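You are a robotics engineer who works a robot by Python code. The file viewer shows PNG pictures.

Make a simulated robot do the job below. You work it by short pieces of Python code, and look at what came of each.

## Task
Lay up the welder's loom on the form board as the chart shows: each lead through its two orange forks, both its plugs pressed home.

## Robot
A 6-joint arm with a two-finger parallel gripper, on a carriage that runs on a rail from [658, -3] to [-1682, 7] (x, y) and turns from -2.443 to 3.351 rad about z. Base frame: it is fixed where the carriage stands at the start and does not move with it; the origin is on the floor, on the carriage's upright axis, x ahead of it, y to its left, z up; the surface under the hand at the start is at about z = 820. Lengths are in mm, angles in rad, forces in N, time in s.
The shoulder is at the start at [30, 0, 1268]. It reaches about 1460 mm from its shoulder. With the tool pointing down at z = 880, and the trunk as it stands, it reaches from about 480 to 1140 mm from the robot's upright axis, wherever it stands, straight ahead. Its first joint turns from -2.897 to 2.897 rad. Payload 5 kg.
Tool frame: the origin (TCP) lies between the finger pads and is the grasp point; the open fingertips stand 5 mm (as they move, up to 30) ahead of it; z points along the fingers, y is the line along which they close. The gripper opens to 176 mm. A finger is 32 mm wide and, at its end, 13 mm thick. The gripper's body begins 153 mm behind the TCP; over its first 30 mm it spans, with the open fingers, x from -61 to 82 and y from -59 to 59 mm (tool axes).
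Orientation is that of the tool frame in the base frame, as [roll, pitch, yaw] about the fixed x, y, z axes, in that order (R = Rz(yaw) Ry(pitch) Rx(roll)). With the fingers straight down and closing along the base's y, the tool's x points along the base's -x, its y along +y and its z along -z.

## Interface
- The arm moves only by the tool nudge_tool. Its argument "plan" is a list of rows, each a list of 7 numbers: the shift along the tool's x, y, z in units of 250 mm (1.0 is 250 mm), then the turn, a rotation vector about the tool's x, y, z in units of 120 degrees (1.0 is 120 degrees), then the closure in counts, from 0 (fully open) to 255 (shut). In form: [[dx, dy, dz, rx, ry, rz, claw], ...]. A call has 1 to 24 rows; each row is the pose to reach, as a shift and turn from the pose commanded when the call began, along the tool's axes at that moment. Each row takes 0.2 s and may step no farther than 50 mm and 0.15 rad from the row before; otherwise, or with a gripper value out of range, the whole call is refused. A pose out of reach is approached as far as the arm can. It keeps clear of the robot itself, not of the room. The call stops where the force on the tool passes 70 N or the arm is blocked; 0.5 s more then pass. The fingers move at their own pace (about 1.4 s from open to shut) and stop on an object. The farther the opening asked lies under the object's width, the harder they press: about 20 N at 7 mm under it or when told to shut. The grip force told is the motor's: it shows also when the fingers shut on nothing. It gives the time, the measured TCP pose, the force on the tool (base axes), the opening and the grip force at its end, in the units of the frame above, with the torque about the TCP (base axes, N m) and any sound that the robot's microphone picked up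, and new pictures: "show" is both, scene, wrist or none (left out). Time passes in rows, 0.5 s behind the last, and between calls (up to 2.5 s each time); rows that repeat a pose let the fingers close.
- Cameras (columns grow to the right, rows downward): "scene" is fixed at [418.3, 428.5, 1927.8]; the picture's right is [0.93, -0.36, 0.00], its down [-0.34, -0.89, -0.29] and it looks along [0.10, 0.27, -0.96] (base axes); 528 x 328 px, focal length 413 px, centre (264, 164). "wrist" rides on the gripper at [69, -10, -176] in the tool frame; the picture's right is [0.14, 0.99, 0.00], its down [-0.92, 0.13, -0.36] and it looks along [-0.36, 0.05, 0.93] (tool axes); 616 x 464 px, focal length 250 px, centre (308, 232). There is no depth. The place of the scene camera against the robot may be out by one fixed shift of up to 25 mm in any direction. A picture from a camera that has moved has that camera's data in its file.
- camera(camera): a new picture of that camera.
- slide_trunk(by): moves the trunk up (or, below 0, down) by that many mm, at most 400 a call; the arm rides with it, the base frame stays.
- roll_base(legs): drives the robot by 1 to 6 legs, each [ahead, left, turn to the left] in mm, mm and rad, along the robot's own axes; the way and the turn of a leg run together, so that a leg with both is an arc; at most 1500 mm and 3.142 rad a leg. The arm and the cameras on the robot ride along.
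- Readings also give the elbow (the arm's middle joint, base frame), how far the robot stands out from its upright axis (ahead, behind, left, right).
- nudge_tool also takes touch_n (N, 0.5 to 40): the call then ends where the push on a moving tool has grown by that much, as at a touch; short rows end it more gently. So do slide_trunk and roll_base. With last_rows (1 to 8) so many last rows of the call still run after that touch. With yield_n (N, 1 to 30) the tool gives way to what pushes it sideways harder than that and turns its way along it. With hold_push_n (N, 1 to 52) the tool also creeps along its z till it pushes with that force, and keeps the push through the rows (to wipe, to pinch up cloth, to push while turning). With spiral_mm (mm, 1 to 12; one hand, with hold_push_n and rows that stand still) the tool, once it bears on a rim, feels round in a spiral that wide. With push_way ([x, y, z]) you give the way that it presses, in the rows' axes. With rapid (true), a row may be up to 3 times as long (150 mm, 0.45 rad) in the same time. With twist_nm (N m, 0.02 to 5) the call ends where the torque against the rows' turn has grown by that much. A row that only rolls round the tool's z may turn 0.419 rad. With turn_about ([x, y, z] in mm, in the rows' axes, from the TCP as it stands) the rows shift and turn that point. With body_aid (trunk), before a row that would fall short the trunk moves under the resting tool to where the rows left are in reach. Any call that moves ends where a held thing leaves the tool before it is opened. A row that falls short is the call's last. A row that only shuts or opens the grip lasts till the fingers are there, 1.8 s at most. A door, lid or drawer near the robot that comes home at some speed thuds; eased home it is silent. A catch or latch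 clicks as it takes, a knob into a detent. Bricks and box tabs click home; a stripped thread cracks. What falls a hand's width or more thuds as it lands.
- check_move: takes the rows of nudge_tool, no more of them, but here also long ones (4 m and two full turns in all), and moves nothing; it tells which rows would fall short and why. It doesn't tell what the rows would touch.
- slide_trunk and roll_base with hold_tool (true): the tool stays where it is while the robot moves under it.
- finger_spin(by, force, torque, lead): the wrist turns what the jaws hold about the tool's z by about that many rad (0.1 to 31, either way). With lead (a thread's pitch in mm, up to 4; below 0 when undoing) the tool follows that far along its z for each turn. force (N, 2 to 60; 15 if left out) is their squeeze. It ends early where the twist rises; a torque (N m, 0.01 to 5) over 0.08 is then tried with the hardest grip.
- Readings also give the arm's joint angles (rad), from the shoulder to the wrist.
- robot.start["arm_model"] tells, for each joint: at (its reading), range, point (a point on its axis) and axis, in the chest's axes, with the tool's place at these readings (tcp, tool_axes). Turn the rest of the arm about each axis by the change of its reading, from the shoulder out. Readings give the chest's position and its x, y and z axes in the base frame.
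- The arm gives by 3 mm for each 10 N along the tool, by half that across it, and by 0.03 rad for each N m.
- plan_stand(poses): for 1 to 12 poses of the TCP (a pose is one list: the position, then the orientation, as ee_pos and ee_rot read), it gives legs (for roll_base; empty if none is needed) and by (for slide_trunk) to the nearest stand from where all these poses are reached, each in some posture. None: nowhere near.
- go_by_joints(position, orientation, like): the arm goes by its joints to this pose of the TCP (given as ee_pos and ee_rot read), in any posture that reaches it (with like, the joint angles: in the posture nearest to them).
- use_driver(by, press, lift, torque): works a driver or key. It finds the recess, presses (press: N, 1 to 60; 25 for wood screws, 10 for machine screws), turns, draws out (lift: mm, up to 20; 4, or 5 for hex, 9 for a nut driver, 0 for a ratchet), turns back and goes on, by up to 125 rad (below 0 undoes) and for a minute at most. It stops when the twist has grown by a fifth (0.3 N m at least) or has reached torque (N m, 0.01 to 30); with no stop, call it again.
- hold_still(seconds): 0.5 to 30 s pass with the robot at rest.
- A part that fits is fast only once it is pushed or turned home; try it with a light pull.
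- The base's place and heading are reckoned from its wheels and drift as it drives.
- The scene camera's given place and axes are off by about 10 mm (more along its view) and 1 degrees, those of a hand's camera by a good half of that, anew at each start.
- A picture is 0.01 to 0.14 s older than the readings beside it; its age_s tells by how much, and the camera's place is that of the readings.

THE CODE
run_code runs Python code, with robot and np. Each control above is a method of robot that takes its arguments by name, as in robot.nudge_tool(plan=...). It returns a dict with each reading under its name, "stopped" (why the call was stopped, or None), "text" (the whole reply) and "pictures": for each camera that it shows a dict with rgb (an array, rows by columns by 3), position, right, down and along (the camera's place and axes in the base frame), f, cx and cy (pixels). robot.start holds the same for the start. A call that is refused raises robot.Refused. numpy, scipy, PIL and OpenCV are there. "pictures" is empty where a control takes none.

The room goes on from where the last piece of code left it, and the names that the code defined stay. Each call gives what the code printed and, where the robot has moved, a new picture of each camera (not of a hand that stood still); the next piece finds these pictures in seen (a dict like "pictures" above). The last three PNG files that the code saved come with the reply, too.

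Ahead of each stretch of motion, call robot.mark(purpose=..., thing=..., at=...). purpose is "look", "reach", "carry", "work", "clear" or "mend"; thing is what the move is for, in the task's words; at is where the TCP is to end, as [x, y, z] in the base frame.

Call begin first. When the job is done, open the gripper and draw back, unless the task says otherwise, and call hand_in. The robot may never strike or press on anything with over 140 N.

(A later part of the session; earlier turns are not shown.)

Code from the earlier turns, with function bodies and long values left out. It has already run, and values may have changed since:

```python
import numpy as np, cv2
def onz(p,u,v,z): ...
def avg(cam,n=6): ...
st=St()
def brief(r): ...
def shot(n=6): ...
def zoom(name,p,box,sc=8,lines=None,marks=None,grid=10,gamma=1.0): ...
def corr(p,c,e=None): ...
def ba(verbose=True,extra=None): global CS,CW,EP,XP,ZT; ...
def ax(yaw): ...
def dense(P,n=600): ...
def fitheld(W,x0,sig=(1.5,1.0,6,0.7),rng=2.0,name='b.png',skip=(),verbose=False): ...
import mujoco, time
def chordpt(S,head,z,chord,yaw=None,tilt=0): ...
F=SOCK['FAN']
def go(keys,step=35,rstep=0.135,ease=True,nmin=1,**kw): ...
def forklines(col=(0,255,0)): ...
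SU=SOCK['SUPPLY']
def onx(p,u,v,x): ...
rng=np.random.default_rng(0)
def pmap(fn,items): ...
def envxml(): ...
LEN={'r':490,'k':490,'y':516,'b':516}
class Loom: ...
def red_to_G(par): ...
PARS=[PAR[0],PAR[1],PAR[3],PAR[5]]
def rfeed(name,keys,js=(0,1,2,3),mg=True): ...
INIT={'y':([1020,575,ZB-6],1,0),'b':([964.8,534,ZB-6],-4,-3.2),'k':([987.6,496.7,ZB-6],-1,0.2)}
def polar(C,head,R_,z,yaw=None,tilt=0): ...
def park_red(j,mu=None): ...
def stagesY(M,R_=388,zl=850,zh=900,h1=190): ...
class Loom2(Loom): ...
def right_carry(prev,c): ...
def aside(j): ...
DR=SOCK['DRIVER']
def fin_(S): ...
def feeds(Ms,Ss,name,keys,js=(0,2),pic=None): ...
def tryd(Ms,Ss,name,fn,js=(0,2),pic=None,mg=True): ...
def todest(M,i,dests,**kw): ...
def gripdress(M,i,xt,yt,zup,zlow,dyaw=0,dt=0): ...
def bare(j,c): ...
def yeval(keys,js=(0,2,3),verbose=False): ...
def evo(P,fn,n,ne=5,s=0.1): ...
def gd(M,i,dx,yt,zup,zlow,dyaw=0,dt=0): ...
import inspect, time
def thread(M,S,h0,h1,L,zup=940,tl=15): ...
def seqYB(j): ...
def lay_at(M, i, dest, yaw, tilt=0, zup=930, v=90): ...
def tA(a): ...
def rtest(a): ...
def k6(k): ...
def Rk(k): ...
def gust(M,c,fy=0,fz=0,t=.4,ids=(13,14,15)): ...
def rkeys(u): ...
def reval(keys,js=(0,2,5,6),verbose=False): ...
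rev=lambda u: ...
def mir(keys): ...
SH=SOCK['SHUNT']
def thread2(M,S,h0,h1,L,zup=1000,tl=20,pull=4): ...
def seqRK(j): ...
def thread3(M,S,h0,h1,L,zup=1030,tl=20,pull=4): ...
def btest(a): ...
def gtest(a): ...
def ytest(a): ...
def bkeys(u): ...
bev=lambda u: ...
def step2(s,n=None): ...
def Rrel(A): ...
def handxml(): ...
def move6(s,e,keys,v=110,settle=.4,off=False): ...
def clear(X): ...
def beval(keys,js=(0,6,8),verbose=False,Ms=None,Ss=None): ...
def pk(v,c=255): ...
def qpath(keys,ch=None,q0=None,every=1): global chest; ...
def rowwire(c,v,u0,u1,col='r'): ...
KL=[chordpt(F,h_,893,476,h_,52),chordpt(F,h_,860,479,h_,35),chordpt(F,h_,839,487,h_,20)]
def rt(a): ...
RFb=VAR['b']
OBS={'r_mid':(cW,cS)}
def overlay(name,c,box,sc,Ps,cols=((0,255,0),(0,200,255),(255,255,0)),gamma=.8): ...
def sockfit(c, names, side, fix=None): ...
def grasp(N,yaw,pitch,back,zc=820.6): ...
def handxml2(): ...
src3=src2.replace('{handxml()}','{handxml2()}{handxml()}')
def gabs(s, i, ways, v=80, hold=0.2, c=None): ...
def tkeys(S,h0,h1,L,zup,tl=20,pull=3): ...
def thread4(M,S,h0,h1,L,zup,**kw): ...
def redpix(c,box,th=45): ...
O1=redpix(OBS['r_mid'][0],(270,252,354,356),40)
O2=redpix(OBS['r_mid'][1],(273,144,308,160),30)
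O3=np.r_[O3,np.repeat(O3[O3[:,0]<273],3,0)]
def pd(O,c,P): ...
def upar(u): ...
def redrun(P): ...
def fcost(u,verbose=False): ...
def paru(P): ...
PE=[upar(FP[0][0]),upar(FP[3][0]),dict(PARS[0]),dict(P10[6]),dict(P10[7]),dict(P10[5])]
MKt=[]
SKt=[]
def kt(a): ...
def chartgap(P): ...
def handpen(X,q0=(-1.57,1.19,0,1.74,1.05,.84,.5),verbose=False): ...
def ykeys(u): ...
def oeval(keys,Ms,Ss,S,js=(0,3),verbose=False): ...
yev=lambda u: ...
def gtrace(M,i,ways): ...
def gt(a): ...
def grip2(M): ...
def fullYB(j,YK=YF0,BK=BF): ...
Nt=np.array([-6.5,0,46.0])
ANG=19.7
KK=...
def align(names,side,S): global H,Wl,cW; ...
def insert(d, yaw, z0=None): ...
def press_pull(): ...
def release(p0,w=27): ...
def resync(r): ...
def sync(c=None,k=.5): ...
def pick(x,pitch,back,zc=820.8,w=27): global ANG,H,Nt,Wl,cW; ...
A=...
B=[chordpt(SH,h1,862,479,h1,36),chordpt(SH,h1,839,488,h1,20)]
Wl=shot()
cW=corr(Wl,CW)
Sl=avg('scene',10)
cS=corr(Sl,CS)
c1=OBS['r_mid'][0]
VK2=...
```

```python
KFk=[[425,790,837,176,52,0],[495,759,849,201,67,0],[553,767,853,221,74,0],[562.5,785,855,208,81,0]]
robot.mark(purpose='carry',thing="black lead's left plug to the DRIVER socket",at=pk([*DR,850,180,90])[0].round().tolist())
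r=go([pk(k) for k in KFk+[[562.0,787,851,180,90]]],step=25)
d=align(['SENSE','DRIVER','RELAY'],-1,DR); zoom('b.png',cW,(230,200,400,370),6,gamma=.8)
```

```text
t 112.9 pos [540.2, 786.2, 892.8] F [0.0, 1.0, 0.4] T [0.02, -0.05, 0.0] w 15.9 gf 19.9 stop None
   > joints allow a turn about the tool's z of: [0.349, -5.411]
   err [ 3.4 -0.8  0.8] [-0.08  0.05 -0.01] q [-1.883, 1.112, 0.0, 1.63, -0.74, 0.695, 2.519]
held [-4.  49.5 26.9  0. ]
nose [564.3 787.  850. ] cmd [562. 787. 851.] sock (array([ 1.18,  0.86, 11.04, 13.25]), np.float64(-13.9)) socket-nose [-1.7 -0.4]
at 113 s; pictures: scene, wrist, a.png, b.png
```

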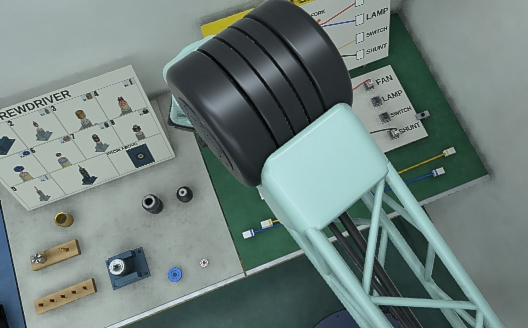

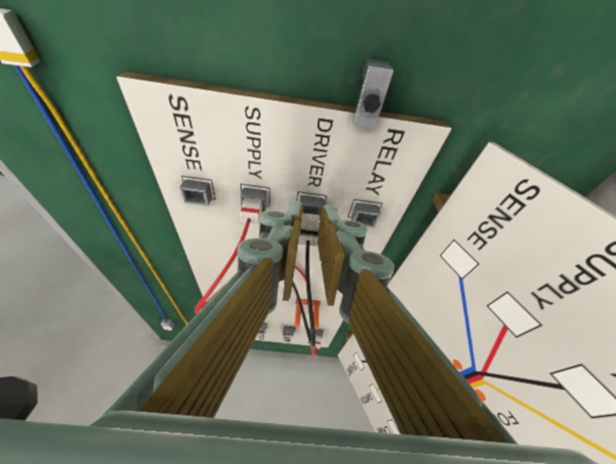

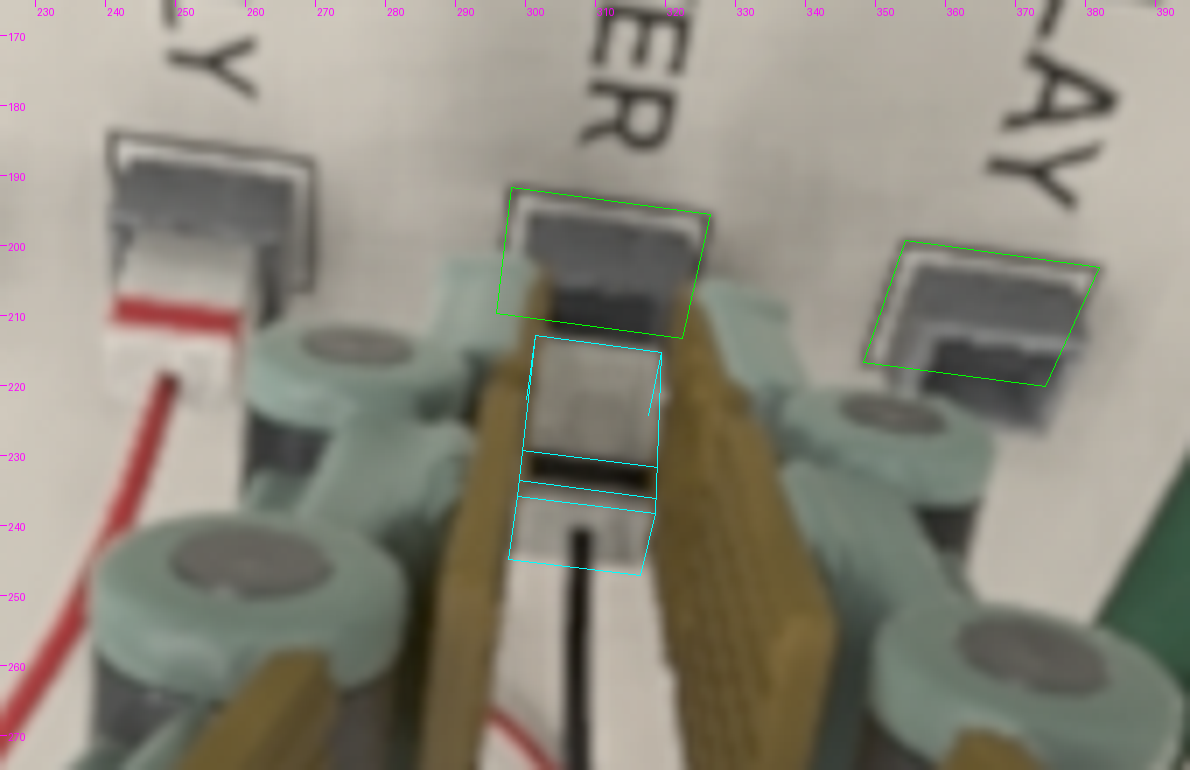

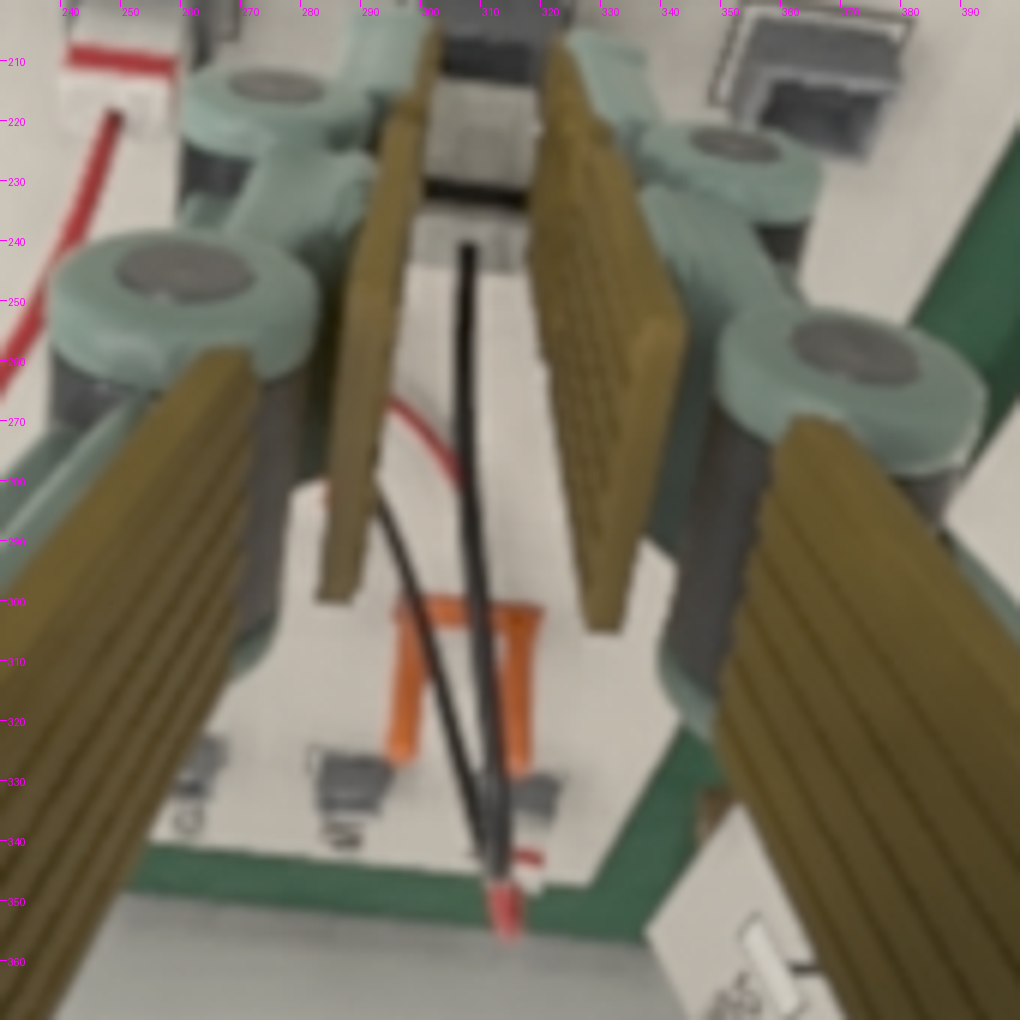

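```python
Ps=[]
for j in (0,3,5):
    M=MKt[j]; M.restore(SKt[j]); M.move(1,KFk+[[*DR,850,180,90]],v=90,settle=.5); Ps.append(M.pts().copy()+[1.2,.9,0]); print(M.all())
L=forklines()
for P,col in zip(Ps,((0,255,0),(0,200,255),(255,255,0))): L+=[(a,b,col) for a,b in zip(P[:-1],P[1:])]
zoom('a.png',cW,(245,235,355,365),8,lines=L,gamma=.8); OBS['k_above']=(cW,None)
Sl=avg('scene',10); cS=corr(Sl,CS); zoom('b.png',cS,(330,70,420,170),8,lines=L)
```

```text
r:861/837[597, 698, 916] k:862/842[602, 814, 930]
r:863/838[593, 704, 925] k:859/843[598, 808, 941]
r:868/838[596, 705, 920] k:920/920[658, 836, 967]
at 113 s; pictures: a.png, b.png
```

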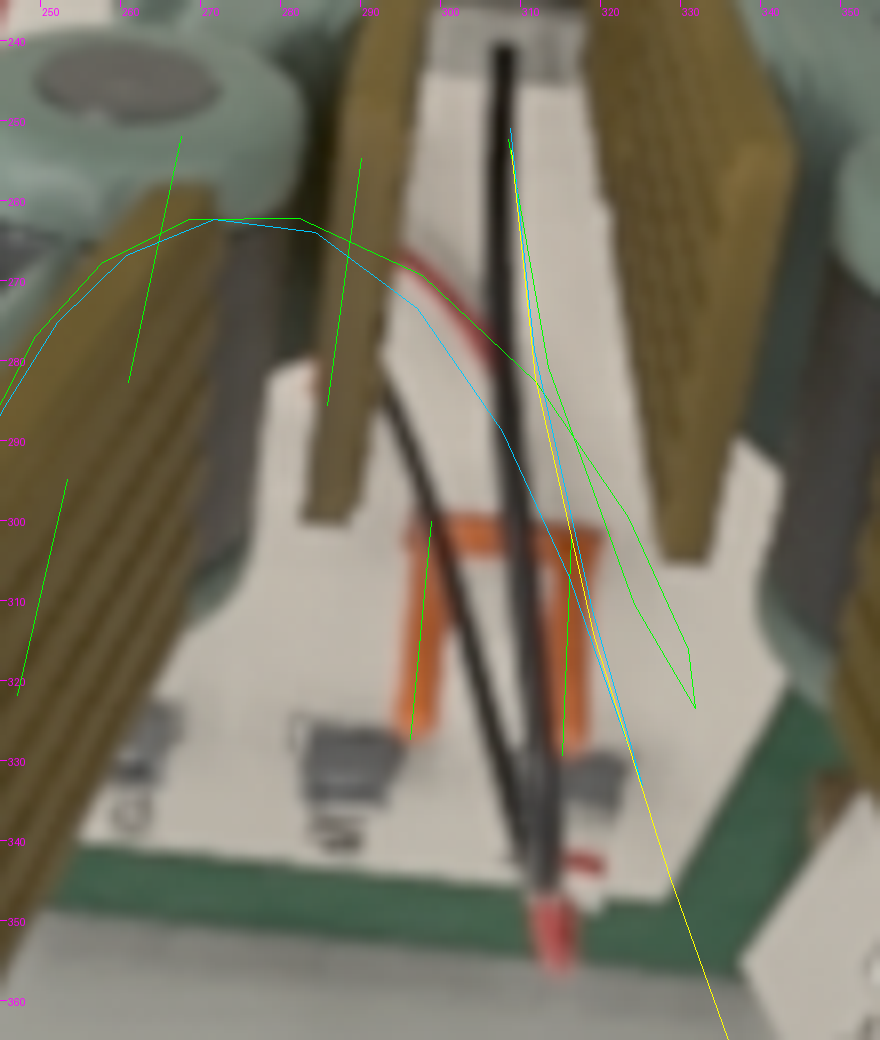

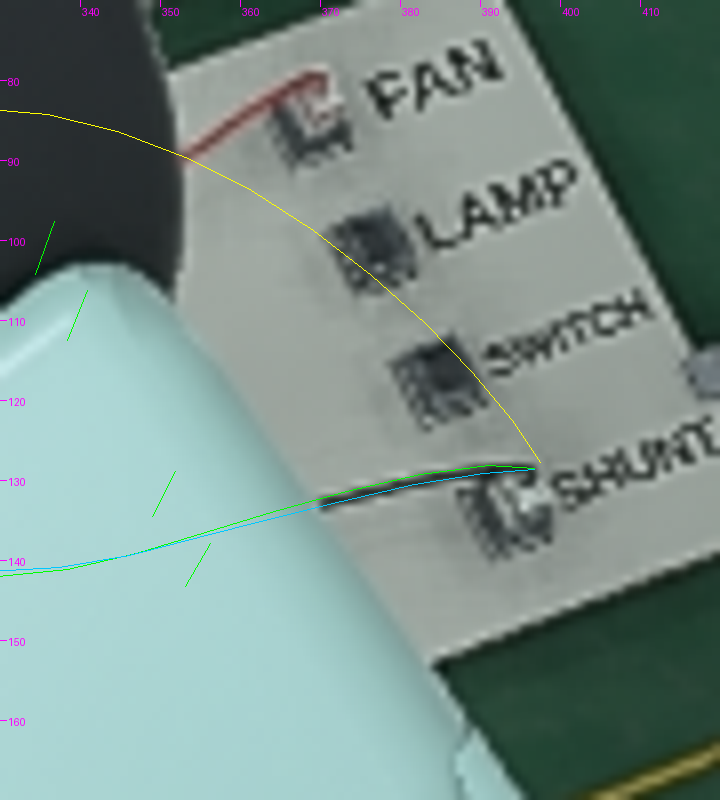

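```python
src4=src3.replace('n=19 if L<500 else 20','n=P.get("n",19)+(0 if L<505 else 1)').replace('damping="{k*.03}"','damping="{k*P.get("dm",.03)}"').replace('{envxml()}','{envxml()}{P.get("extra","")}')
ns={}; exec(src4,globals(),ns); Loom2.__init__=ns['__init__']
def darkpix(c,polys,th=75):
    g=c['rgb'].astype(float); m=(g.max(2)<th); mk=np.zeros(m.shape,np.uint8)
    for P in polys: cv2.polylines(mk,[np.array(P,np.int32)],False,1,6)
    v,u=np.nonzero(m&(mk>0)); return np.c_[u+.5,v+.5]
O4=darkpix(OBS['k_above'][0],[[(307,255),(307,280),(311,320),(312,345)],[(294,284),(300,302),(309,338)]]); print(len(O4))
BUMP='<geom type="capsule" fromto="0.668 0.772 0.8325 0.640 0.745 0.841" size="0.002" contype="2" conaffinity="1"/>'
def taut(P,c,S,h,key):
    LEN[c]=P['L']+(26 if c in 'yb' else 0); M=Loom2([c],P); L=LEN[c]
    a=M.m.jnt_qposadr[M.m.body(c+'A').jntadr[0]]; N=np.r_[np.array(S)+28*ax(h-180)[:2],895]; M.d.qpos[a:a+3]=(N-14*ax(h-180))/1e3; M.d.qpos[a+3:a+7]=M.q(h-180,0); M.setm(0,np.r_[N,h-180,0]); mujoco.mj_forward(M.m,M.d); M.grabB()
    M.move(1,[chordpt(S,h,895,L-22,h,10)],v=200,settle=0); M.move(0,[[*S,860,0,60],[*S,831,0,90]],v=200,settle=0); M.move(1,[chordpt(S,h,900,L-14,h,50),key],v=200,settle=.2); return M
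pn=['Lg','ky','eta','mu','GJ','ey','endk','stub','L','tau','n']; plo=np.array([70,12,0,.3,-3,.5,.8,3,486,-4,16]); phi=np.array([125,70,.4,1.3,.3,1.5,3,16,498,0.5,30])
def upar(u):
    v=plo+np.clip(u,0,1)*(phi-plo); P=dict(PARS[0]); P.update({k:float(x) for k,x in zip(pn,v)}); P['GJ']=float(np.exp(P['GJ'])); P['tau']=float(np.exp(P['tau'])); P['n']=int(round(P['n'])); return P
def paru(P): v=np.array([dict(n=19,**{k:x for k,x in P.items() if k!='n'})[k] if k!='n' else P.get('n',19) for k in pn],float); v[4]=np.log(v[4]); v[9]=np.log(v[9]); return (v-plo)/(phi-plo)
def fcost(u,verbose=False):
    P=upar(u); o=np.array([.8,1.5,0]); M=taut(P,'r',F,198.3,KL[-1]); T=M.Z[-1,2]; M.move(1,RFb[:2],v=80,settle=.5); P1=M.pts().copy(); M.move(1,RFb[2:]+fin_(SU),v=80,settle=.6); P2=M.pts().copy(); a=M.all(); zf=M.z('fu')
    M=taut(dict(P,extra=BUMP),'k',SH,161.7,B[-1]); M.move(1,KFk+[[563.5,786,850,180,90]],v=80,settle=.6); P3=M.pts().copy()
    e=[pd(O1,OBS['r_mid'][0],P1+o),pd(O2,OBS['r_mid'][1],P1),pd(O3,OBS['r_done'][0],P2+o),pd(O4,OBS['k_above'][0],P3+[1.2,.9,0])]
    if verbose: print(np.round(e,1),round(T,1),a,M.all(),[round(P[k],2) for k in pn])
    return float(min(e[0]+e[1]*1.5+e[2]*1.5+e[3]+0.3*abs(np.log(T/1.7))+.15*min(abs(zf-861),20),60))
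t0=time.time(); print(fcost(paru(PE[0]),True),time.time()-t0)
U=[np.clip(paru(P),0,1) for P in PE]+[rng.uniform(size=11) for i in range(90)]; FP=list(zip(U,pmap(fcost,U)))
for g in range(4): evo(FP,fcost,24,ne=8,s=.1)
print(pn)
for u,c in FP[:6]: fcost(u,True)
print(time.time()-t0)
```

```text
426
[ 5.2  2.5  4.3 15.7] 2.1 r:865/837[596, 701, 917] k:861/843[603, 815, 931] [92.82, 40.95, 0.03, 0.94, 0.2, 0.57, 1.53, 13.28, 491.16, 0.04, 19]
31.801419967463328 1.9352130889892578
['Lg', 'ky', 'eta', 'mu', 'GJ', 'ey', 'endk', 'stub', 'L', 'tau', 'n']
[3.9 1.2 4.1 3. ] 0.3 r:861/842[590, 711, 933] k:853/848[597, 800, 951] [114.01, 12.0, 0.13, 0.99, 1.35, 0.58, 1.35, 7.43, 492.29, 0.02, 24]
[3.2 1.8 4.7 2.5] 0.6 r:861/844[572, 713, 931] k:855/851[581, 796, 950] [103.22, 15.72, 0.09, 1.21, 1.32, 1.08, 1.32, 5.92, 490.56, 0.07, 26]
[3.3 1.8 3.9 3.1] 1.8 r:854/854[581, 718, 936] k:853/854[594, 796, 950] [112.65, 12.0, 0.13, 0.87, 1.35, 0.81, 1.32, 8.94, 489.17, 0.08, 24]
[4.4 1.4 4.1 3.6] 1.6 r:858/844[583, 714, 929] k:855/845[595, 800, 944] [104.91, 12.0, 0.07, 1.07, 0.97, 1.5, 2.06, 4.18, 492.61, 0.09, 30]
[2.7 1.4 3.8 6.7] 0.8 r:856/844[592, 711, 931] k:852/844[587, 804, 944] [109.67, 12.0, 0.12, 0.9, 0.83, 0.8, 1.53, 6.32, 489.42, 0.04, 27]
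[4.8 1.2 4.2 5.4] 1.0 r:862/841[587, 711, 926] k:857/845[597, 802, 942] [104.39, 12.0, 0.13, 1.1, 0.93, 1.5, 2.1, 4.28, 494.31, 0.05, 30]
319.5830030441284
at 113 s; pictures: none, as the robot has not moved
```

```python
def step3(s,n=None):
    mujoco.mj_step(s.m,s.d,2); e=s.d.qpos[s.bi]-s.qp; m=np.sqrt((e*e).sum(1)); s.qp+=s.g*e*(np.maximum(m-s.lim,0)/(m+1e-12))[:,None]; s.m.qpos_spring[s.bi]=s.qp*(1-s.par['eta'])
    if s.qp.shape[0] and s.par.get('tw',0):
        ti=s.qi[:,0]; tp=s.d.userdata[:len(ti)]; e=s.d.qpos[ti]-tp; l=s.lim*s.par['tw']; tp+=s.g*(e-np.clip(e,-l,l)); s.m.qpos_spring[ti]=tp*(1-s.par['eta'])
Loom.step=step3
src5=src4.replace('<mujoco>','<mujoco><size nuserdata="160"/>').replace('s.cur=copy.deepcopy(prev.cur);','s.cur=copy.deepcopy(prev.cur); s.d.userdata[:len(prev.d.userdata)]=prev.d.userdata;')
ns={}; exec(src5,globals(),ns); Loom2.__init__=ns['__init__']
ARCH=np.array([[740,811,850],[753,813.5,856],[779,817,869],[792,819,875],[805,821.5,880],[818,824,884],[831,827,887],[844,830,888],[857,833,886],[870,836,881.]])
cWs,cSs=OBS['r_side']; O5=redpix(cSs,(281,147,312,152),25)
O6=darkpix(cWs,[[(308,255),(309,290),(313,318),(319,329),(328,331),(343,329)]],th=60); O7=darkpix(cSs,[[(385,136),(361,161),(340,186)],[(305,223),(284,245)]],th=55); print(len(O5),len(O6),len(O7))
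pn=['Lg','ky','eta','mu','GJ','ey','endk','stub','L','tau','n','tw']; plo=np.array([85,np.log(3),0,.4,-2,.5,.8,2,486,-4.5,18,-1]); phi=np.array([190,np.log(35),.3,1.4,.7,1.6,3,16,498,-1,34,2.5])
def upar(u):
    v=plo+np.clip(u,0,1)*(phi-plo); P=dict(PARS[0]); P.update({k:float(x) for k,x in zip(pn,v)})
    for k in('GJ','tau','ky','tw'): P[k]=float(np.exp(P[k]))
    P['n']=int(round(P['n'])); return P
def paru(P):
    P={'n':19,'tw':12,**P}; v=np.array([np.log(P[k]) if k in('GJ','tau','ky','tw') else P[k] for k in pn],float); return np.clip((v-plo)/(phi-plo),0,1)
def fcost(u,verbose=False,P=None):
    P=P or upar(u); o=np.array([.8,1.5,0]); M=taut(P,'r',F,198.3,KL[-1]); T=M.Z[-1,2]; M.move(1,RFb[:2],v=80,settle=.5); P1=M.pts().copy(); M.move(1,RFb[2:]+fin_(SU),v=80,settle=.6); P2=M.pts().copy(); a=M.all()
    ea=np.sqrt((np.linalg.norm(ARCH[:,None]-dense(P2)[None],axis=2).min(1)**2).mean())
    M=taut(dict(P,extra=BUMP),'k',SH,161.7,B[-1]); M.move(1,KFk+[[563.5,786,850,180,90]],v=80,settle=.6); P3=M.pts().copy(); b=M.all()
    M=Loom2(['k'],P); M.lay(*INIT['k']); M.move(0,KK[:-1]+[[881,677,858,360,90]],v=150,settle=.6) if M.cur['k',0][3]>180 else M.move(0,[[*k[:3],k[3]-360,k[4]] for k in KK[:-1]+[[881,677,858,360,90]]],v=150,settle=.6); P4=M.pts().copy()
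    e=np.array([pd(O1,OBS['r_mid'][0],P1+o),pd(O2,OBS['r_mid'][1],P1),pd(O3,OBS['r_done'][0],P2+o),pd(O4,OBS['k_above'][0],P3+[1.2,.9,0]),pd(O5,cSs,P2),ea,pd(O6,cWs,P4+[-2,.5,0]),pd(O7,cSs,P4)])
    if verbose: print(np.round(e,1),round(T,1),a,b,[round(P[k],2) for k in pn if k in P])
    return float(min(np.minimum(e,15)@[1,1.5,1.2,1,1.5,.5,.6,1.]+0.3*abs(np.log(T/1.7)),90))
old=[u for u,c in FP[:8]]; pn_=pn; t0=time.time()
seedP=[dict(PARS[0],**dict(zip(['Lg','ky','eta','mu','GJ','ey','endk','stub','L','tau','n'],v))) for v in ([114,12,.13,.99,1.35,.58,1.35,7.4,492.3,.02,24],[103,15.7,.09,1.2,1.32,1.08,1.32,5.9,490.6,.07,26],[112.6,12,.13,.87,1.35,.81,1.32,8.9,489.2,.08,24],[109.7,12,.12,.9,.83,.8,1.53,6.3,489.4,.04,27])]
for P in [PE[0]]+seedP[:2]: print(fcost(None,True,P),time.time()-t0)
```

```text
31 131 110
[ 5.2  2.5  4.3 15.7  3.2  3.2  3.4  1.3] 2.1 r:865/837[596, 701, 917] k:861/843[603, 815, 931] [92.82, 40.95, 0.03, 0.94, 0.2, 0.57, 1.53, 13.28, 491.16, 0.04]
38.95081818182912 2.877195358276367
[3.7 1.2 4.  3.  2.5 2.7 9.4 4.4] 0.3 r:861/843[589, 711, 933] k:853/848[597, 800, 951] [114, 12, 0.13, 0.99, 1.35, 0.58, 1.35, 7.4, 492.3, 0.02, 24]
28.834566943651794 7.854125738143921
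[3.1 1.7 4.7 2.5 2.2 2.7 7.6 2.9] 0.6 r:861/844[572, 713, 930] k:855/851[581, 796, 950] [103, 15.7, 0.09, 1.2, 1.32, 1.08, 1.32, 5.9, 490.6, 0.07, 26]
26.27298016568857 13.374846696853638
at 113 s; pictures: none, as the robot has not moved
```

```python
t0=time.time(); U=[paru(P) for P in seedP+PE[:2]]; U+= [np.clip(U[rng.integers(4)]+rng.normal(size=12)*.22,0,1) for i in range(44)]+[rng.uniform(size=12) for i in range(30)]
FP=list(zip(U,pmap(fcost,U)))
for g in range(5): evo(FP,fcost,24,ne=8,s=.09); print([round(c,1) for u,c in FP[:8]],round(time.time()-t0))
print(pn)
for u,c in FP[:4]: fcost(u,True)
```

```text
[26.3, 28.3, 28.4, 28.6, 28.8, 28.9, 29.3, 29.7] 289
[26.3, 27.8, 28.3, 28.4, 28.4, 28.6, 28.8, 28.9] 361
[26.3, 27.3, 27.8, 28.3, 28.4, 28.4, 28.6, 28.8] 441
[26.3, 27.3, 27.6, 27.8, 28.3, 28.4, 28.4, 28.6] 515
[26.3, 27.2, 27.3, 27.6, 27.8, 28.1, 28.1, 28.1] 584
['Lg', 'ky', 'eta', 'mu', 'GJ', 'ey', 'endk', 'stub', 'L', 'tau', 'n', 'tw']
[3.1 1.7 4.7 2.5 2.2 2.7 7.6 2.9] 0.6 r:861/844[572, 713, 930] k:855/851[581, 796, 950] [103.0, 15.7, 0.09, 1.2, 1.32, 1.08, 1.32, 5.9, 490.6, 0.07, 26, 12.0]
[3.6 0.6 4.  4.8 1.  6.1 9.9 2.7] 2.3 r:854/839[592, 709, 927] k:849/844[587, 801, 943] [111.54, 8.82, 0.17, 1.25, 0.85, 1.6, 1.04, 6.93, 488.23, 0.08, 34, 9.56]
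[4.  2.  4.1 2.5 2.3 4.5 5.3 3.4] 0.3 r:866/843[590, 712, 930] k:862/846[599, 799, 947] [100.18, 20.69, 0.13, 1.17, 1.92, 0.66, 1.57, 5.79, 491.01, 0.1, 22, 11.9]
[3.7 2.  4.9 4.3 1.5 2.8 6.9 2.6] 0.7 r:861/840[587, 710, 927] k:857/844[580, 799, 945] [107.26, 13.62, 0.11, 1.4, 0.98, 1.21, 1.25, 5.99, 491.0, 0.1, 28, 12.18]
at 113 s; pictures: none, as the robot has not moved
```

```python
t0=time.time()
for g in range(8): evo(FP,fcost,24,ne=8,s=.07)
print([round(c,1) for u,c in FP[:8]],round(time.time()-t0)); print(pn)
for u,c in FP[:6]: fcost(u,True)
```

```text
[22.6, 23.5, 23.5, 23.8, 24.2, 24.3, 24.3, 24.4] 553
['Lg', 'ky', 'eta', 'mu', 'GJ', 'ey', 'endk', 'stub', 'L', 'tau', 'n', 'tw']
[ 3.3  0.5  2.9  1.7  0.8  6.1 11.1  2.2] 0.9 r:854/838[586, 711, 928] k:851/845[595, 799, 946] [90.86, 13.59, 0.15, 1.08, 1.54, 0.95, 1.4, 13.92, 494.04, 0.04, 27, 9.06]
[ 2.5  0.5  3.   1.5  1.6  5.5 11.6  2.8] 0.8 r:855/841[584, 712, 930] k:853/845[594, 799, 946] [92.07, 14.6, 0.17, 1.15, 1.96, 0.76, 1.42, 11.68, 492.47, 0.05, 27, 12.18]
[ 3.9  0.8  2.6  1.2  0.6  8.  11.4  2. ] 0.8 r:850/838[588, 710, 927] k:849/845[597, 798, 946] [85.0, 13.41, 0.17, 1.06, 2.01, 0.76, 1.66, 13.11, 493.83, 0.05, 27, 12.18]
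[2.7 1.3 3.9 3.7 0.9 2.5 9.5 2.3] 0.7 r:861/839[593, 708, 926] k:857/845[587, 800, 944] [89.87, 21.18, 0.18, 1.22, 2.01, 0.94, 1.2, 12.0, 492.58, 0.04, 29, 12.18]
[ 3.9  0.5  2.7  2.3  1.1  7.4 11.2  1.9] 2.1 r:851/838[590, 711, 928] k:848/844[600, 800, 945] [85.0, 13.87, 0.18, 0.91, 2.01, 0.85, 1.55, 14.29, 492.38, 0.07, 26, 11.01]
[2.4 1.  3.9 4.6 1.1 2.3 9.4 2.6] 1.0 r:862/838[583, 709, 927] k:857/845[592, 803, 944] [92.23, 20.09, 0.2, 1.21, 1.77, 0.89, 1.16, 12.0, 491.43, 0.05, 27, 10.71]
at 113 s; pictures: none, as the robot has not moved
```

```python
PB=[upar(FP[i][0]) for i in (0,1,3,5)]
robot.mark(purpose='work',thing="black lead, press its left plug home in DRIVER",at=pk([*DR,831,180,90])[0].round().tolist())
r,x_,y_,dz=insert(np.array([-1.9,-0.4]),180)
d=align(['SENSE','DRIVER','RELAY'],-1,DR); zoom('b.png',cW,(240,195,350,365),6,gamma=.7,lines=forklines())
```

```text
t 114.6 pos [536.3, 786.8, 884.1] F [-0.2, 0.5, 0.9] T [-0.02, 0.03, -0.02] w 15.9 gf 19.9 stop stopped in row 5: the force on the tool changed by as much as was asked; the commanded pose now lies on the row's line, as far along as the tool got
   > joints allow a turn about the tool's z of: [0.349, -5.411]
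   > stopped in row 5: the force on the tool changed by as much as was asked; the commanded pose now lies on the row's line, as far along as the tool got
   err [0. 0. 0.] [0.03 0.05 0.28] q [-1.885, 1.122, 0.0, 1.627, -0.747, 0.684, 2.527]
   nose [561.5 786.9 843.1]
held [-4.3 49.3 26.   0. ]
nose [561.5 787.  841.8] cmd [561.5 786.8 843.1] sock (array([ 1.09,  1.1 , 11.14, 13.36]), np.float64(-12.1)) socket-nose [ 1.  -0.2]
at 115 s; pictures: scene, wrist, a.png, b.png
```

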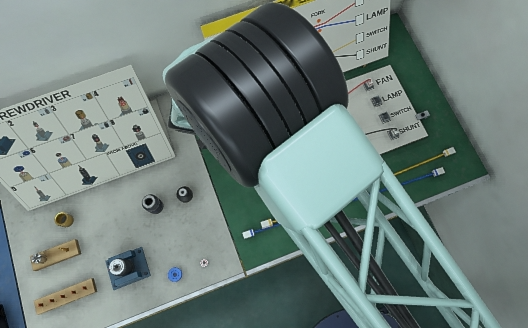

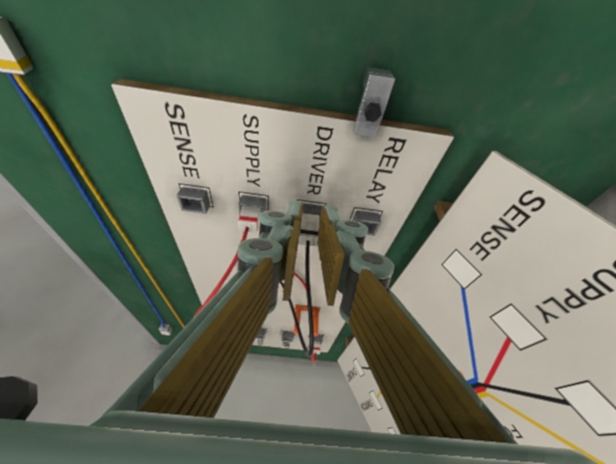

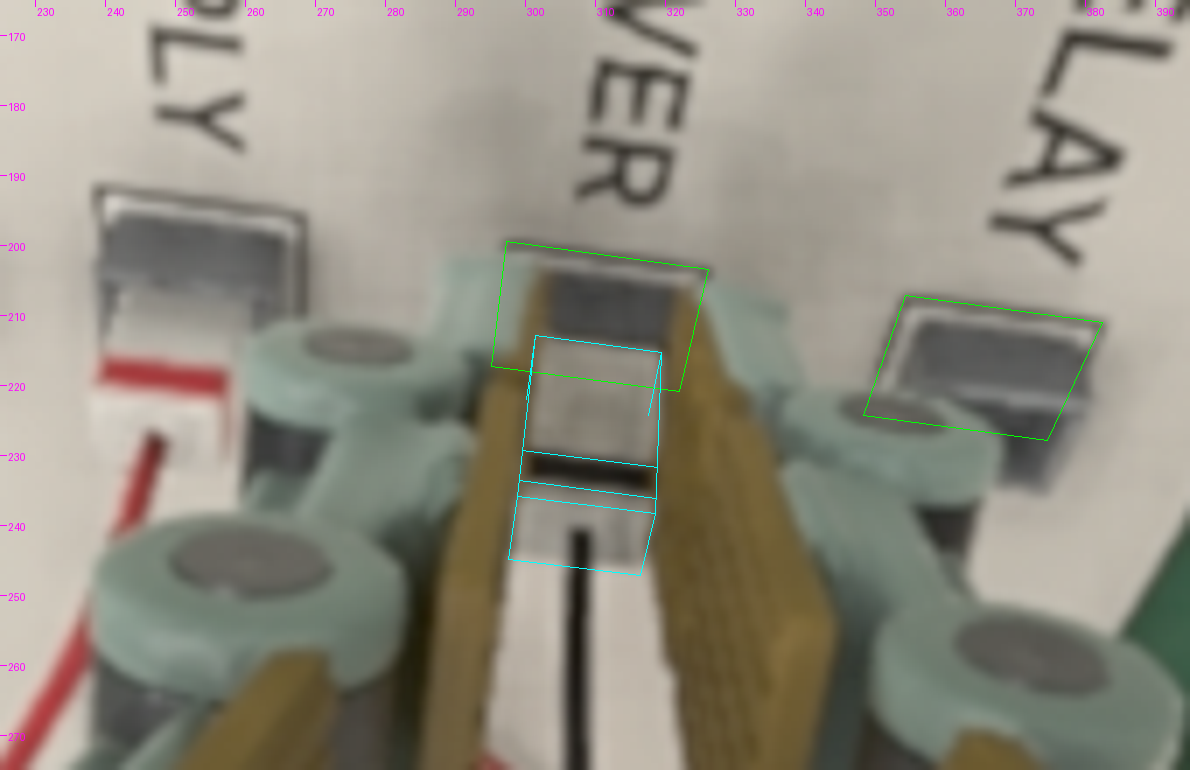

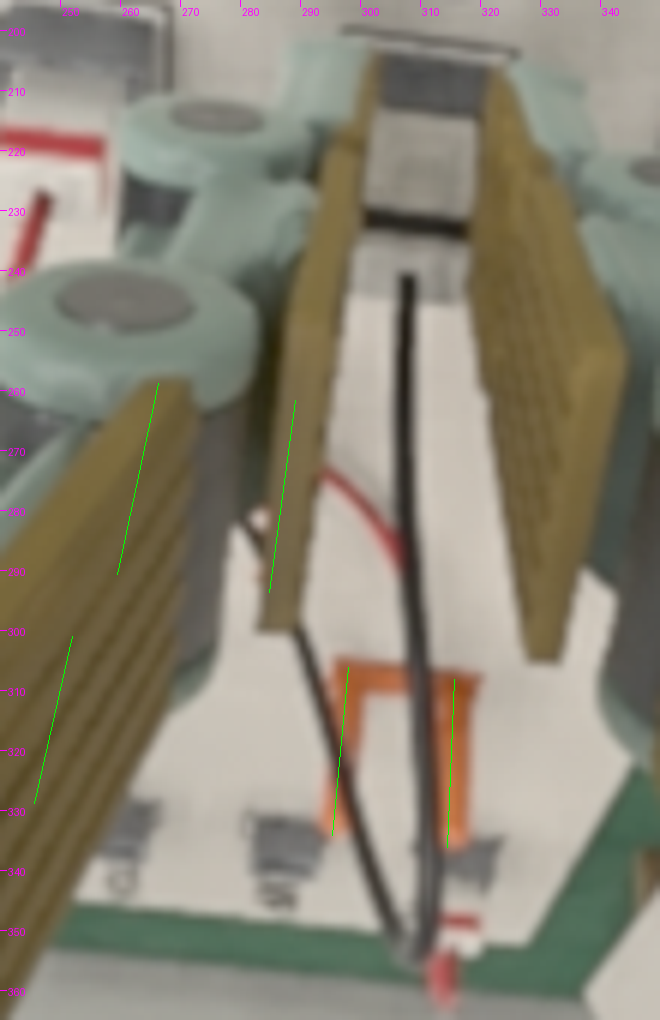

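```python
OBS['k_rim']=(cW,None); Ps=[]; MB_=[]
for P in PB[:3]:
    M=taut(dict(P,extra=BUMP),'k',SH,161.7,B[-1]); M.move(1,KFk+[[563.5,786,850,180,90]],v=80,settle=.6); M.move(1,[[560.5,785.8,842,180,90]],v=20,settle=.6); Ps.append(M.pts().copy()+[1.1,1.1,0]); print(M.all(),M.cross(650.7)); MB_.append((M,M.state()))
L=forklines()
for P,col in zip(Ps,((0,255,0),(0,200,255),(255,255,0))): L+=[(a,b,col) for a,b in zip(P[:-1],P[1:])]
zoom('a.png',cW,(255,245,335,365),9,lines=L,gamma=.7)
for u,v in((281,282),(283,286),(290,301),(296,319)): print([onx(cW,u,v,x).round().tolist() for x in(651,640,630,620)])
```

```text
k:851/846[588, 799, 941] [[765.0, 846.0]]
k:853/845[587, 799, 941] [[765.0, 845.0]]
k:857/846[596, 802, 939] [[764.0, 846.0]]
[[651.0, 766.0, 859.0], [640.0, 767.0, 865.0], [630.0, 767.0, 871.0], [620.0, 767.0, 877.0]]
[[651.0, 769.0, 864.0], [640.0, 770.0, 870.0], [630.0, 770.0, 876.0], [620.0, 770.0, 881.0]]
[[651.0, 779.0, 881.0], [640.0, 779.0, 886.0], [630.0, 779.0, 891.0], [620.0, 779.0, 897.0]]
[[651.0, 787.0, 900.0], [640.0, 787.0, 905.0], [630.0, 786.0, 909.0], [620.0, 786.0, 913.0]]
at 115 s; pictures: a.png
```

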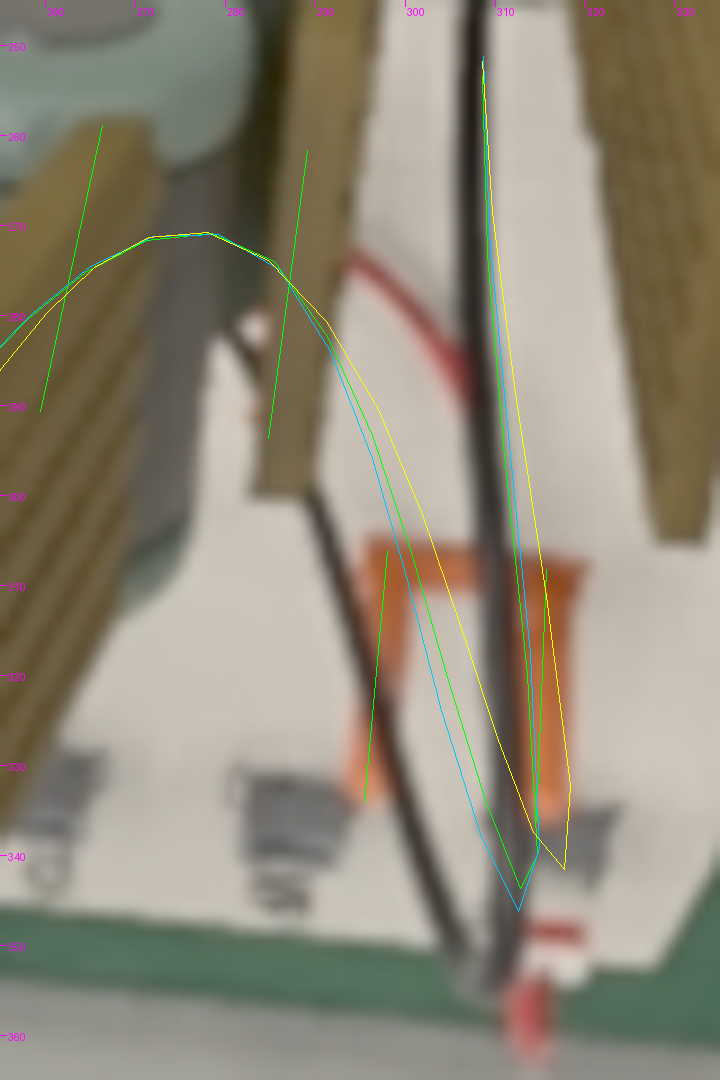

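```python
def legs(c,rows=(283,305,320,335,345),u0=276,u1=305):
    g=c['rgb'].astype(float).max(2); out=[]
    for v in rows:
        a,b=(279,285) if v<290 else (u0+12,u1+(1 if v>340 else 0)); s_=np.maximum(110-g[v,a:b],0); out.append(round(a+.5+(s_*np.arange(b-a)).sum()/max(s_.sum(),1e-6),2))
    return out
print(legs(cW)); r=robot.hold_still(seconds=2); st.last=r; brief(r); W2=shot(); c2=corr(W2,CW); print(legs(c2)); zoom('a.png',c2,(255,245,335,365),7,gamma=.7)
```

```text
[np.float64(282.45), np.float64(291.59), np.float64(296.32), np.float64(295.45), np.float64(302.64)]
t 116.6 pos [536.3, 786.6, 884.0] F [-0.3, -0.1, 0.8] T [-0.02, -0.01, 0.0] w 15.9 gf 18.9 stop None
   > mean force: [-0.18, 0.08, 1.43]
[np.float64(282.71), np.float64(291.74), np.float64(296.54), np.float64(296.38), np.float64(303.98)]
at 117 s; pictures: scene, wrist, a.png
```

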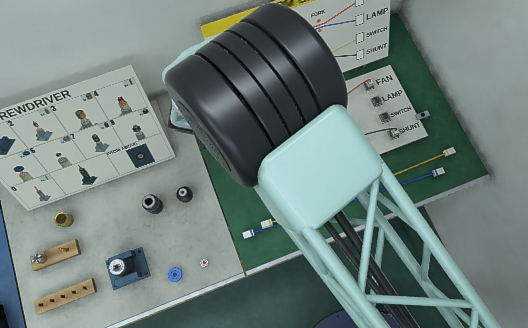

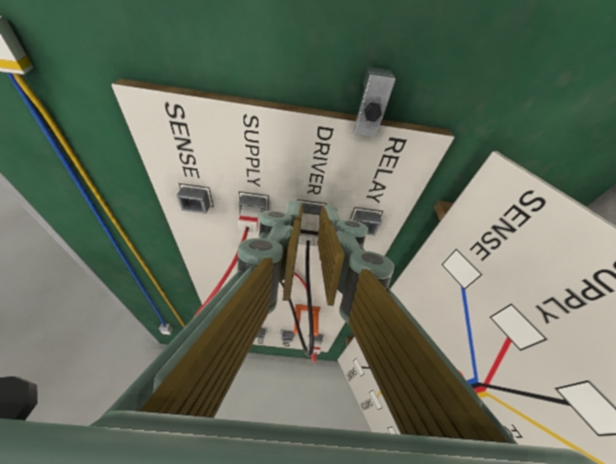

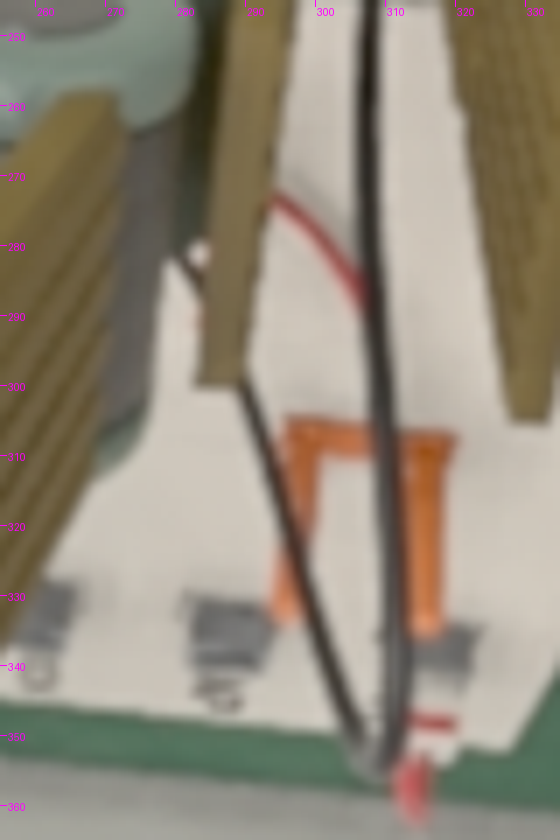

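```python
O8=darkpix(c2,[[(307,255),(307,280),(310,320),(311,350)],[(290,302),(297,322),(305,349)]]); O8=np.r_[O8,np.repeat([[281,282],[283,285.]],25,0)]; OBS['k_rim']=(c2,None)
def trail(P):
    LEN['k']=P['L']; M=Loom2(['k'],P); M.lay(*INIT['k']); M.move(0,[[*k[:3],k[3]-360,k[4]] for k in KK[:-1]+[[881,677,858,360,90]]],v=150,settle=.6); return M
Ms=[trail(P) for P in (PE[0],PB[0],PB[2])]; Ps=[M.pts()+[-2,.5,0] for M in Ms]
for M in Ms: print(M.pts()[[0,2,4,6,8,10,14]].round().tolist(),M.plugB().round())
overlay('a.png',cWs,(290,235,380,395),6,Ps); overlay('b.png',cSs,(265,115,410,265),6,Ps)
```

```text
[[877.0, 676.0, 899.0], [838.0, 663.0, 922.0], [795.0, 647.0, 909.0], [757.0, 632.0, 882.0], [720.0, 615.0, 854.0], [681.0, 596.0, 833.0], [594.0, 553.0, 820.0]] [445. 486. 824. 203.  -0.]
[[879.0, 677.0, 900.0], [849.0, 673.0, 911.0], [817.0, 666.0, 900.0], [790.0, 658.0, 881.0], [764.0, 647.0, 860.0], [738.0, 633.0, 842.0], [682.0, 599.0, 821.0]] [442. 487. 824. 199.  -0.]
[[879.0, 677.0, 898.0], [852.0, 672.0, 913.0], [821.0, 665.0, 909.0], [793.0, 657.0, 895.0], [769.0, 647.0, 875.0], [746.0, 636.0, 856.0], [697.0, 606.0, 827.0]] [442. 489. 824. 195.  -0.]
at 117 s; pictures: a.png, b.png
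```

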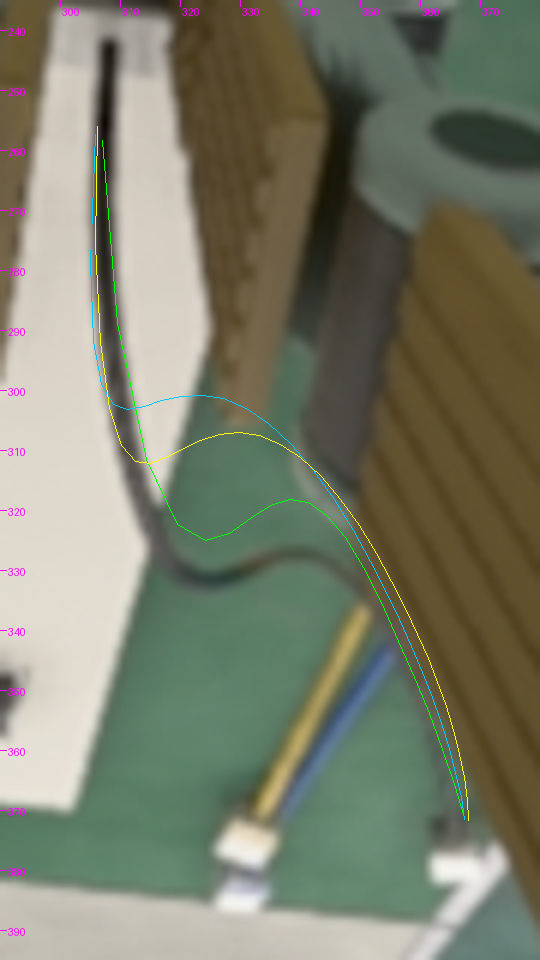

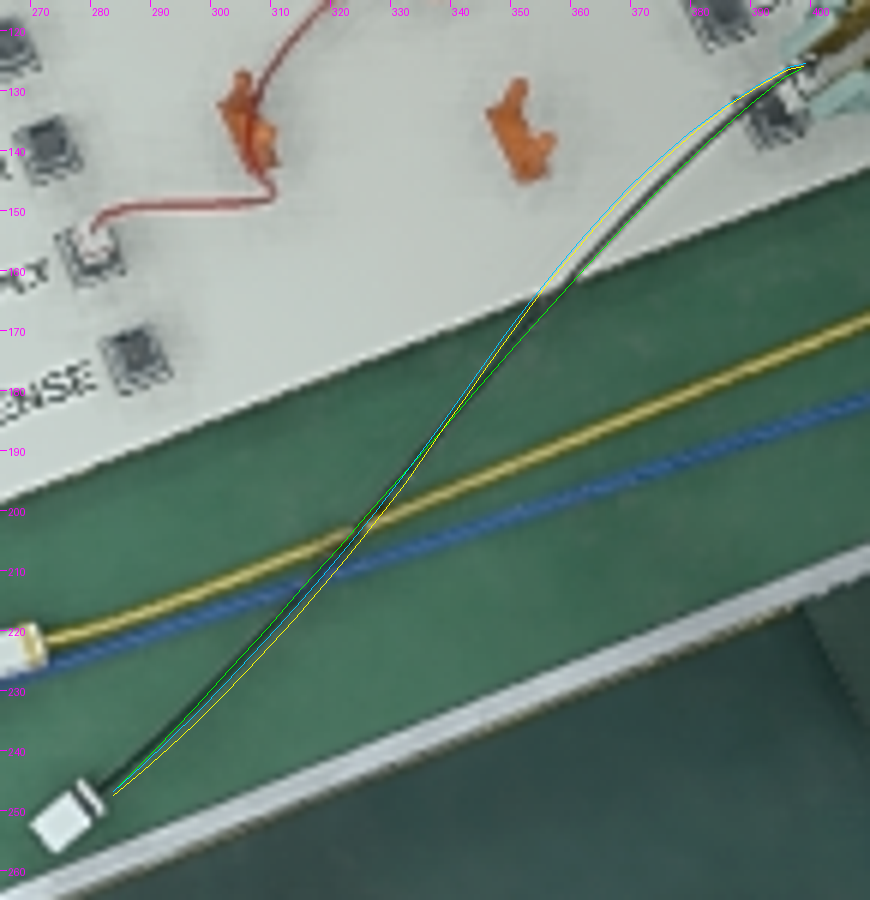

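```python
src6=src5.replace('<geom friction="{P["mu"]} 0 0"','<geom friction="{P.get("mup",P["mu"])} 0 0"').replace('{envxml()}','{envx(P)}')
def envx(P): return envxml().replace('contype="10"',f'friction="{P["mu"]} 0 0" contype="10"')
ns={}; exec(src6,globals(),ns); Loom2.__init__=ns['__init__']
pn=['Lg','ky','eta','mu','mup','GJ','ey','endk','stub','L','tau','n']; LG=('GJ','tau','ky','ey')
plo=np.array([80,np.log(8),0,.3,.15,-3,-1.2,.7,2,487,-4,17]); phi=np.array([125,np.log(90),.3,1.3,1.3,2,.4,3,16,497,1.8,26])
def upar(u):
    v=plo+np.clip(u,0,1)*(phi-plo); P=dict(PARS[0]); P.update({k:float(np.exp(x) if k in LG else x) for k,x in zip(pn,v)}); P['n']=int(round(P['n'])); return P
def paru(P):
    P={'n':19,'mup':P['mu'],**P}; v=np.array([np.log(P[k]) if k in LG else P[k] for k in pn],float); return np.clip((v-plo)/(phi-plo),0,1)
def blackrun(P):
    M=taut(dict(P,extra=BUMP),'k',SH,161.7,B[-1]); M.wait(.6); M.move(1,KFk+[[563.5,786,850,180,90]],v=80,settle=.7); P3=M.pts().copy(); M.move(1,[[560.5,785.8,842,180,90]],v=12,settle=1.2); return M,P3
def fcost(u,verbose=False,P=None):
    P=P or upar(u); o=np.array([.8,1.5,0]); M=taut(P,'r',F,198.3,KL[-1]); M.wait(.6); T=M.T(); M.move(1,RFb[:2],v=80,settle=.7); P1=M.pts().copy(); M.move(1,RFb[2:]+fin_(SU),v=80,settle=1.2); P2=M.pts().copy(); a=M.all()
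    ea=np.sqrt((np.linalg.norm(ARCH[:,None]-dense(P2)[None],axis=2).min(1)**2).mean())
    M,P3=blackrun(P); b=M.all(); P4=trail(P).pts(); o2=[1.1,1,0]
    e=np.array([pd(O1,OBS['r_mid'][0],P1+o),pd(O2,OBS['r_mid'][1],P1),pd(O3,OBS['r_done'][0],P2+o),pd(O4,OBS['k_above'][0],P3+o2),pd(O8,c2,M.pts()+o2),pd(O5,cSs,P2),ea,pd(O6,cWs,P4+[-2,.5,0]),pd(O7,cSs,P4)])
    if verbose: print(np.round(e,1),round(T,1),a,b,[round(P[k],2) for k in pn if k in P])
    return float(min(np.minimum(e,15)@[1,1.5,1.2,.8,.8,1.5,.5,.8,1.]+0.3*abs(np.log(T/1.7)),90))
t0=time.time(); S0=[paru(P) for P in PE[:3]+PB[2:]]
U=S0+[np.clip(S0[i%5]+rng.normal(size=12)*.25,0,1) for i in range(60)]+[rng.uniform(size=12) for i in range(75)]
FP=list(zip(U,pmap(fcost,U))); print([round(c,1) for u,c in FP[:5]]); FP.sort(key=lambda x:x[1]); print(pn,time.time()-t0)
for u,c in FP[:5]: print(round(c,1),end=' '); fcost(u,True)
```

```text
[48.3, 53.0, 50.7, 33.3, 33.4]
['Lg', 'ky', 'eta', 'mu', 'mup', 'GJ', 'ey', 'endk', 'stub', 'L', 'tau', 'n'] 287.5189862251282
31.8 [3.1 1.3 4.5 5.3 7.4 1.1 2.8 6.  3. ] 0.6 r:859/841[579, 711, 926] k:856/846[579, 800, 939] [102.21, 12.08, 0.06, 0.41, 1.15, 1.83, 0.81, 1.3, 5.82, 489.1, 1.63, 20]
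33.3 [2.8 1.4 4.1 4.8 7.4 1.1 2.9 9.6 2.5] 0.6 r:860/838[585, 708, 927] k:858/845[587, 801, 940] [89.87, 21.18, 0.18, 1.22, 1.22, 2.01, 0.94, 1.2, 12.0, 492.58, 0.04, 26]
33.4 [2.5 1.1 4.  5.5 8.  1.3 2.4 9.5 2.7] 0.9 r:860/838[586, 707, 926] k:858/845[588, 802, 940] [92.23, 20.09, 0.2, 1.21, 1.21, 1.77, 0.89, 1.16, 12.0, 491.43, 0.05, 26]
37.9 [ 5.8  2.9  4.   8.6 10.6  0.9  6.2  1.9  1.5] 1.1 r:869/840[591, 709, 924] k:860/844[590, 805, 938] [109.59, 13.97, 0.2, 0.51, 1.3, 1.08, 0.43, 1.66, 11.45, 493.59, 0.62, 25]
38.4 [ 3.6  0.9  4.4  5.7  9.3  1.5  5.  11.   2.5] 3.2 r:856/838[576, 710, 925] k:853/845[579, 802, 938] [87.82, 16.56, 0.21, 0.69, 0.76, 1.8, 1.22, 1.24, 9.78, 487.15, 0.09, 21]
at 117 s; pictures: none, as the robot has not moved
```

```python
t0=time.time()
for g in range(10): evo(FP,fcost,24,ne=10 if g<5 else 7,s=.11 if g<5 else .07)
print([round(c,1) for u,c in FP[:8]],round(time.time()-t0)); print(pn)
for u,c in FP[:6]: fcost(u,True)
```

```text
[26.7, 27.0, 27.9, 28.0, 28.0, 29.0, 29.0, 29.1] 687
['Lg', 'ky', 'eta', 'mu', 'mup', 'GJ', 'ey', 'endk', 'stub', 'L', 'tau', 'n']
[3.2 0.7 3.2 1.8 4.5 1.3 3.6 9.1 2.4] 1.1 r:860/837[591, 712, 927] k:858/844[593, 798, 940] [100.02, 11.01, 0.3, 0.81, 1.23, 1.69, 0.87, 1.12, 14.14, 494.13, 0.05, 26]
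[3.2 0.7 3.5 1.7 4.8 1.2 3.8 8.9 2.5] 0.9 r:861/838[591, 711, 927] k:857/844[593, 798, 940] [101.85, 10.52, 0.3, 0.88, 1.19, 1.67, 0.63, 1.24, 13.7, 494.44, 0.06, 26]
[3.1 1.5 3.2 2.  5.2 1.1 3.2 9.2 2.1] 0.8 r:859/838[590, 711, 927] k:858/844[591, 798, 940] [93.44, 14.21, 0.3, 0.8, 1.3, 2.15, 0.77, 1.28, 13.85, 494.17, 0.12, 26]
[ 2.3  0.5  3.6  1.6  4.9  1.4  3.6 10.5  2.8] 0.6 r:858/840[590, 709, 929] k:856/845[593, 800, 941] [94.21, 13.64, 0.3, 0.76, 1.21, 2.52, 0.58, 1.07, 14.55, 494.83, 0.11, 26]
[2.4 0.8 3.5 2.9 5.8 0.8 3.2 9.8 2.4] 0.9 r:858/838[591, 709, 927] k:857/845[592, 800, 940] [91.41, 16.27, 0.3, 0.81, 1.3, 2.63, 0.57, 1.19, 14.39, 493.76, 0.2, 26]
[3.  1.4 3.2 1.8 5.1 2.  3.2 9.3 2.3] 0.6 r:861/839[590, 713, 929] k:856/846[592, 798, 941] [95.15, 13.8, 0.26, 0.94, 1.3, 2.08, 0.96, 1.27, 12.72, 494.42, 0.08, 25]
at 117 s; pictures: none, as the robot has not moved
```

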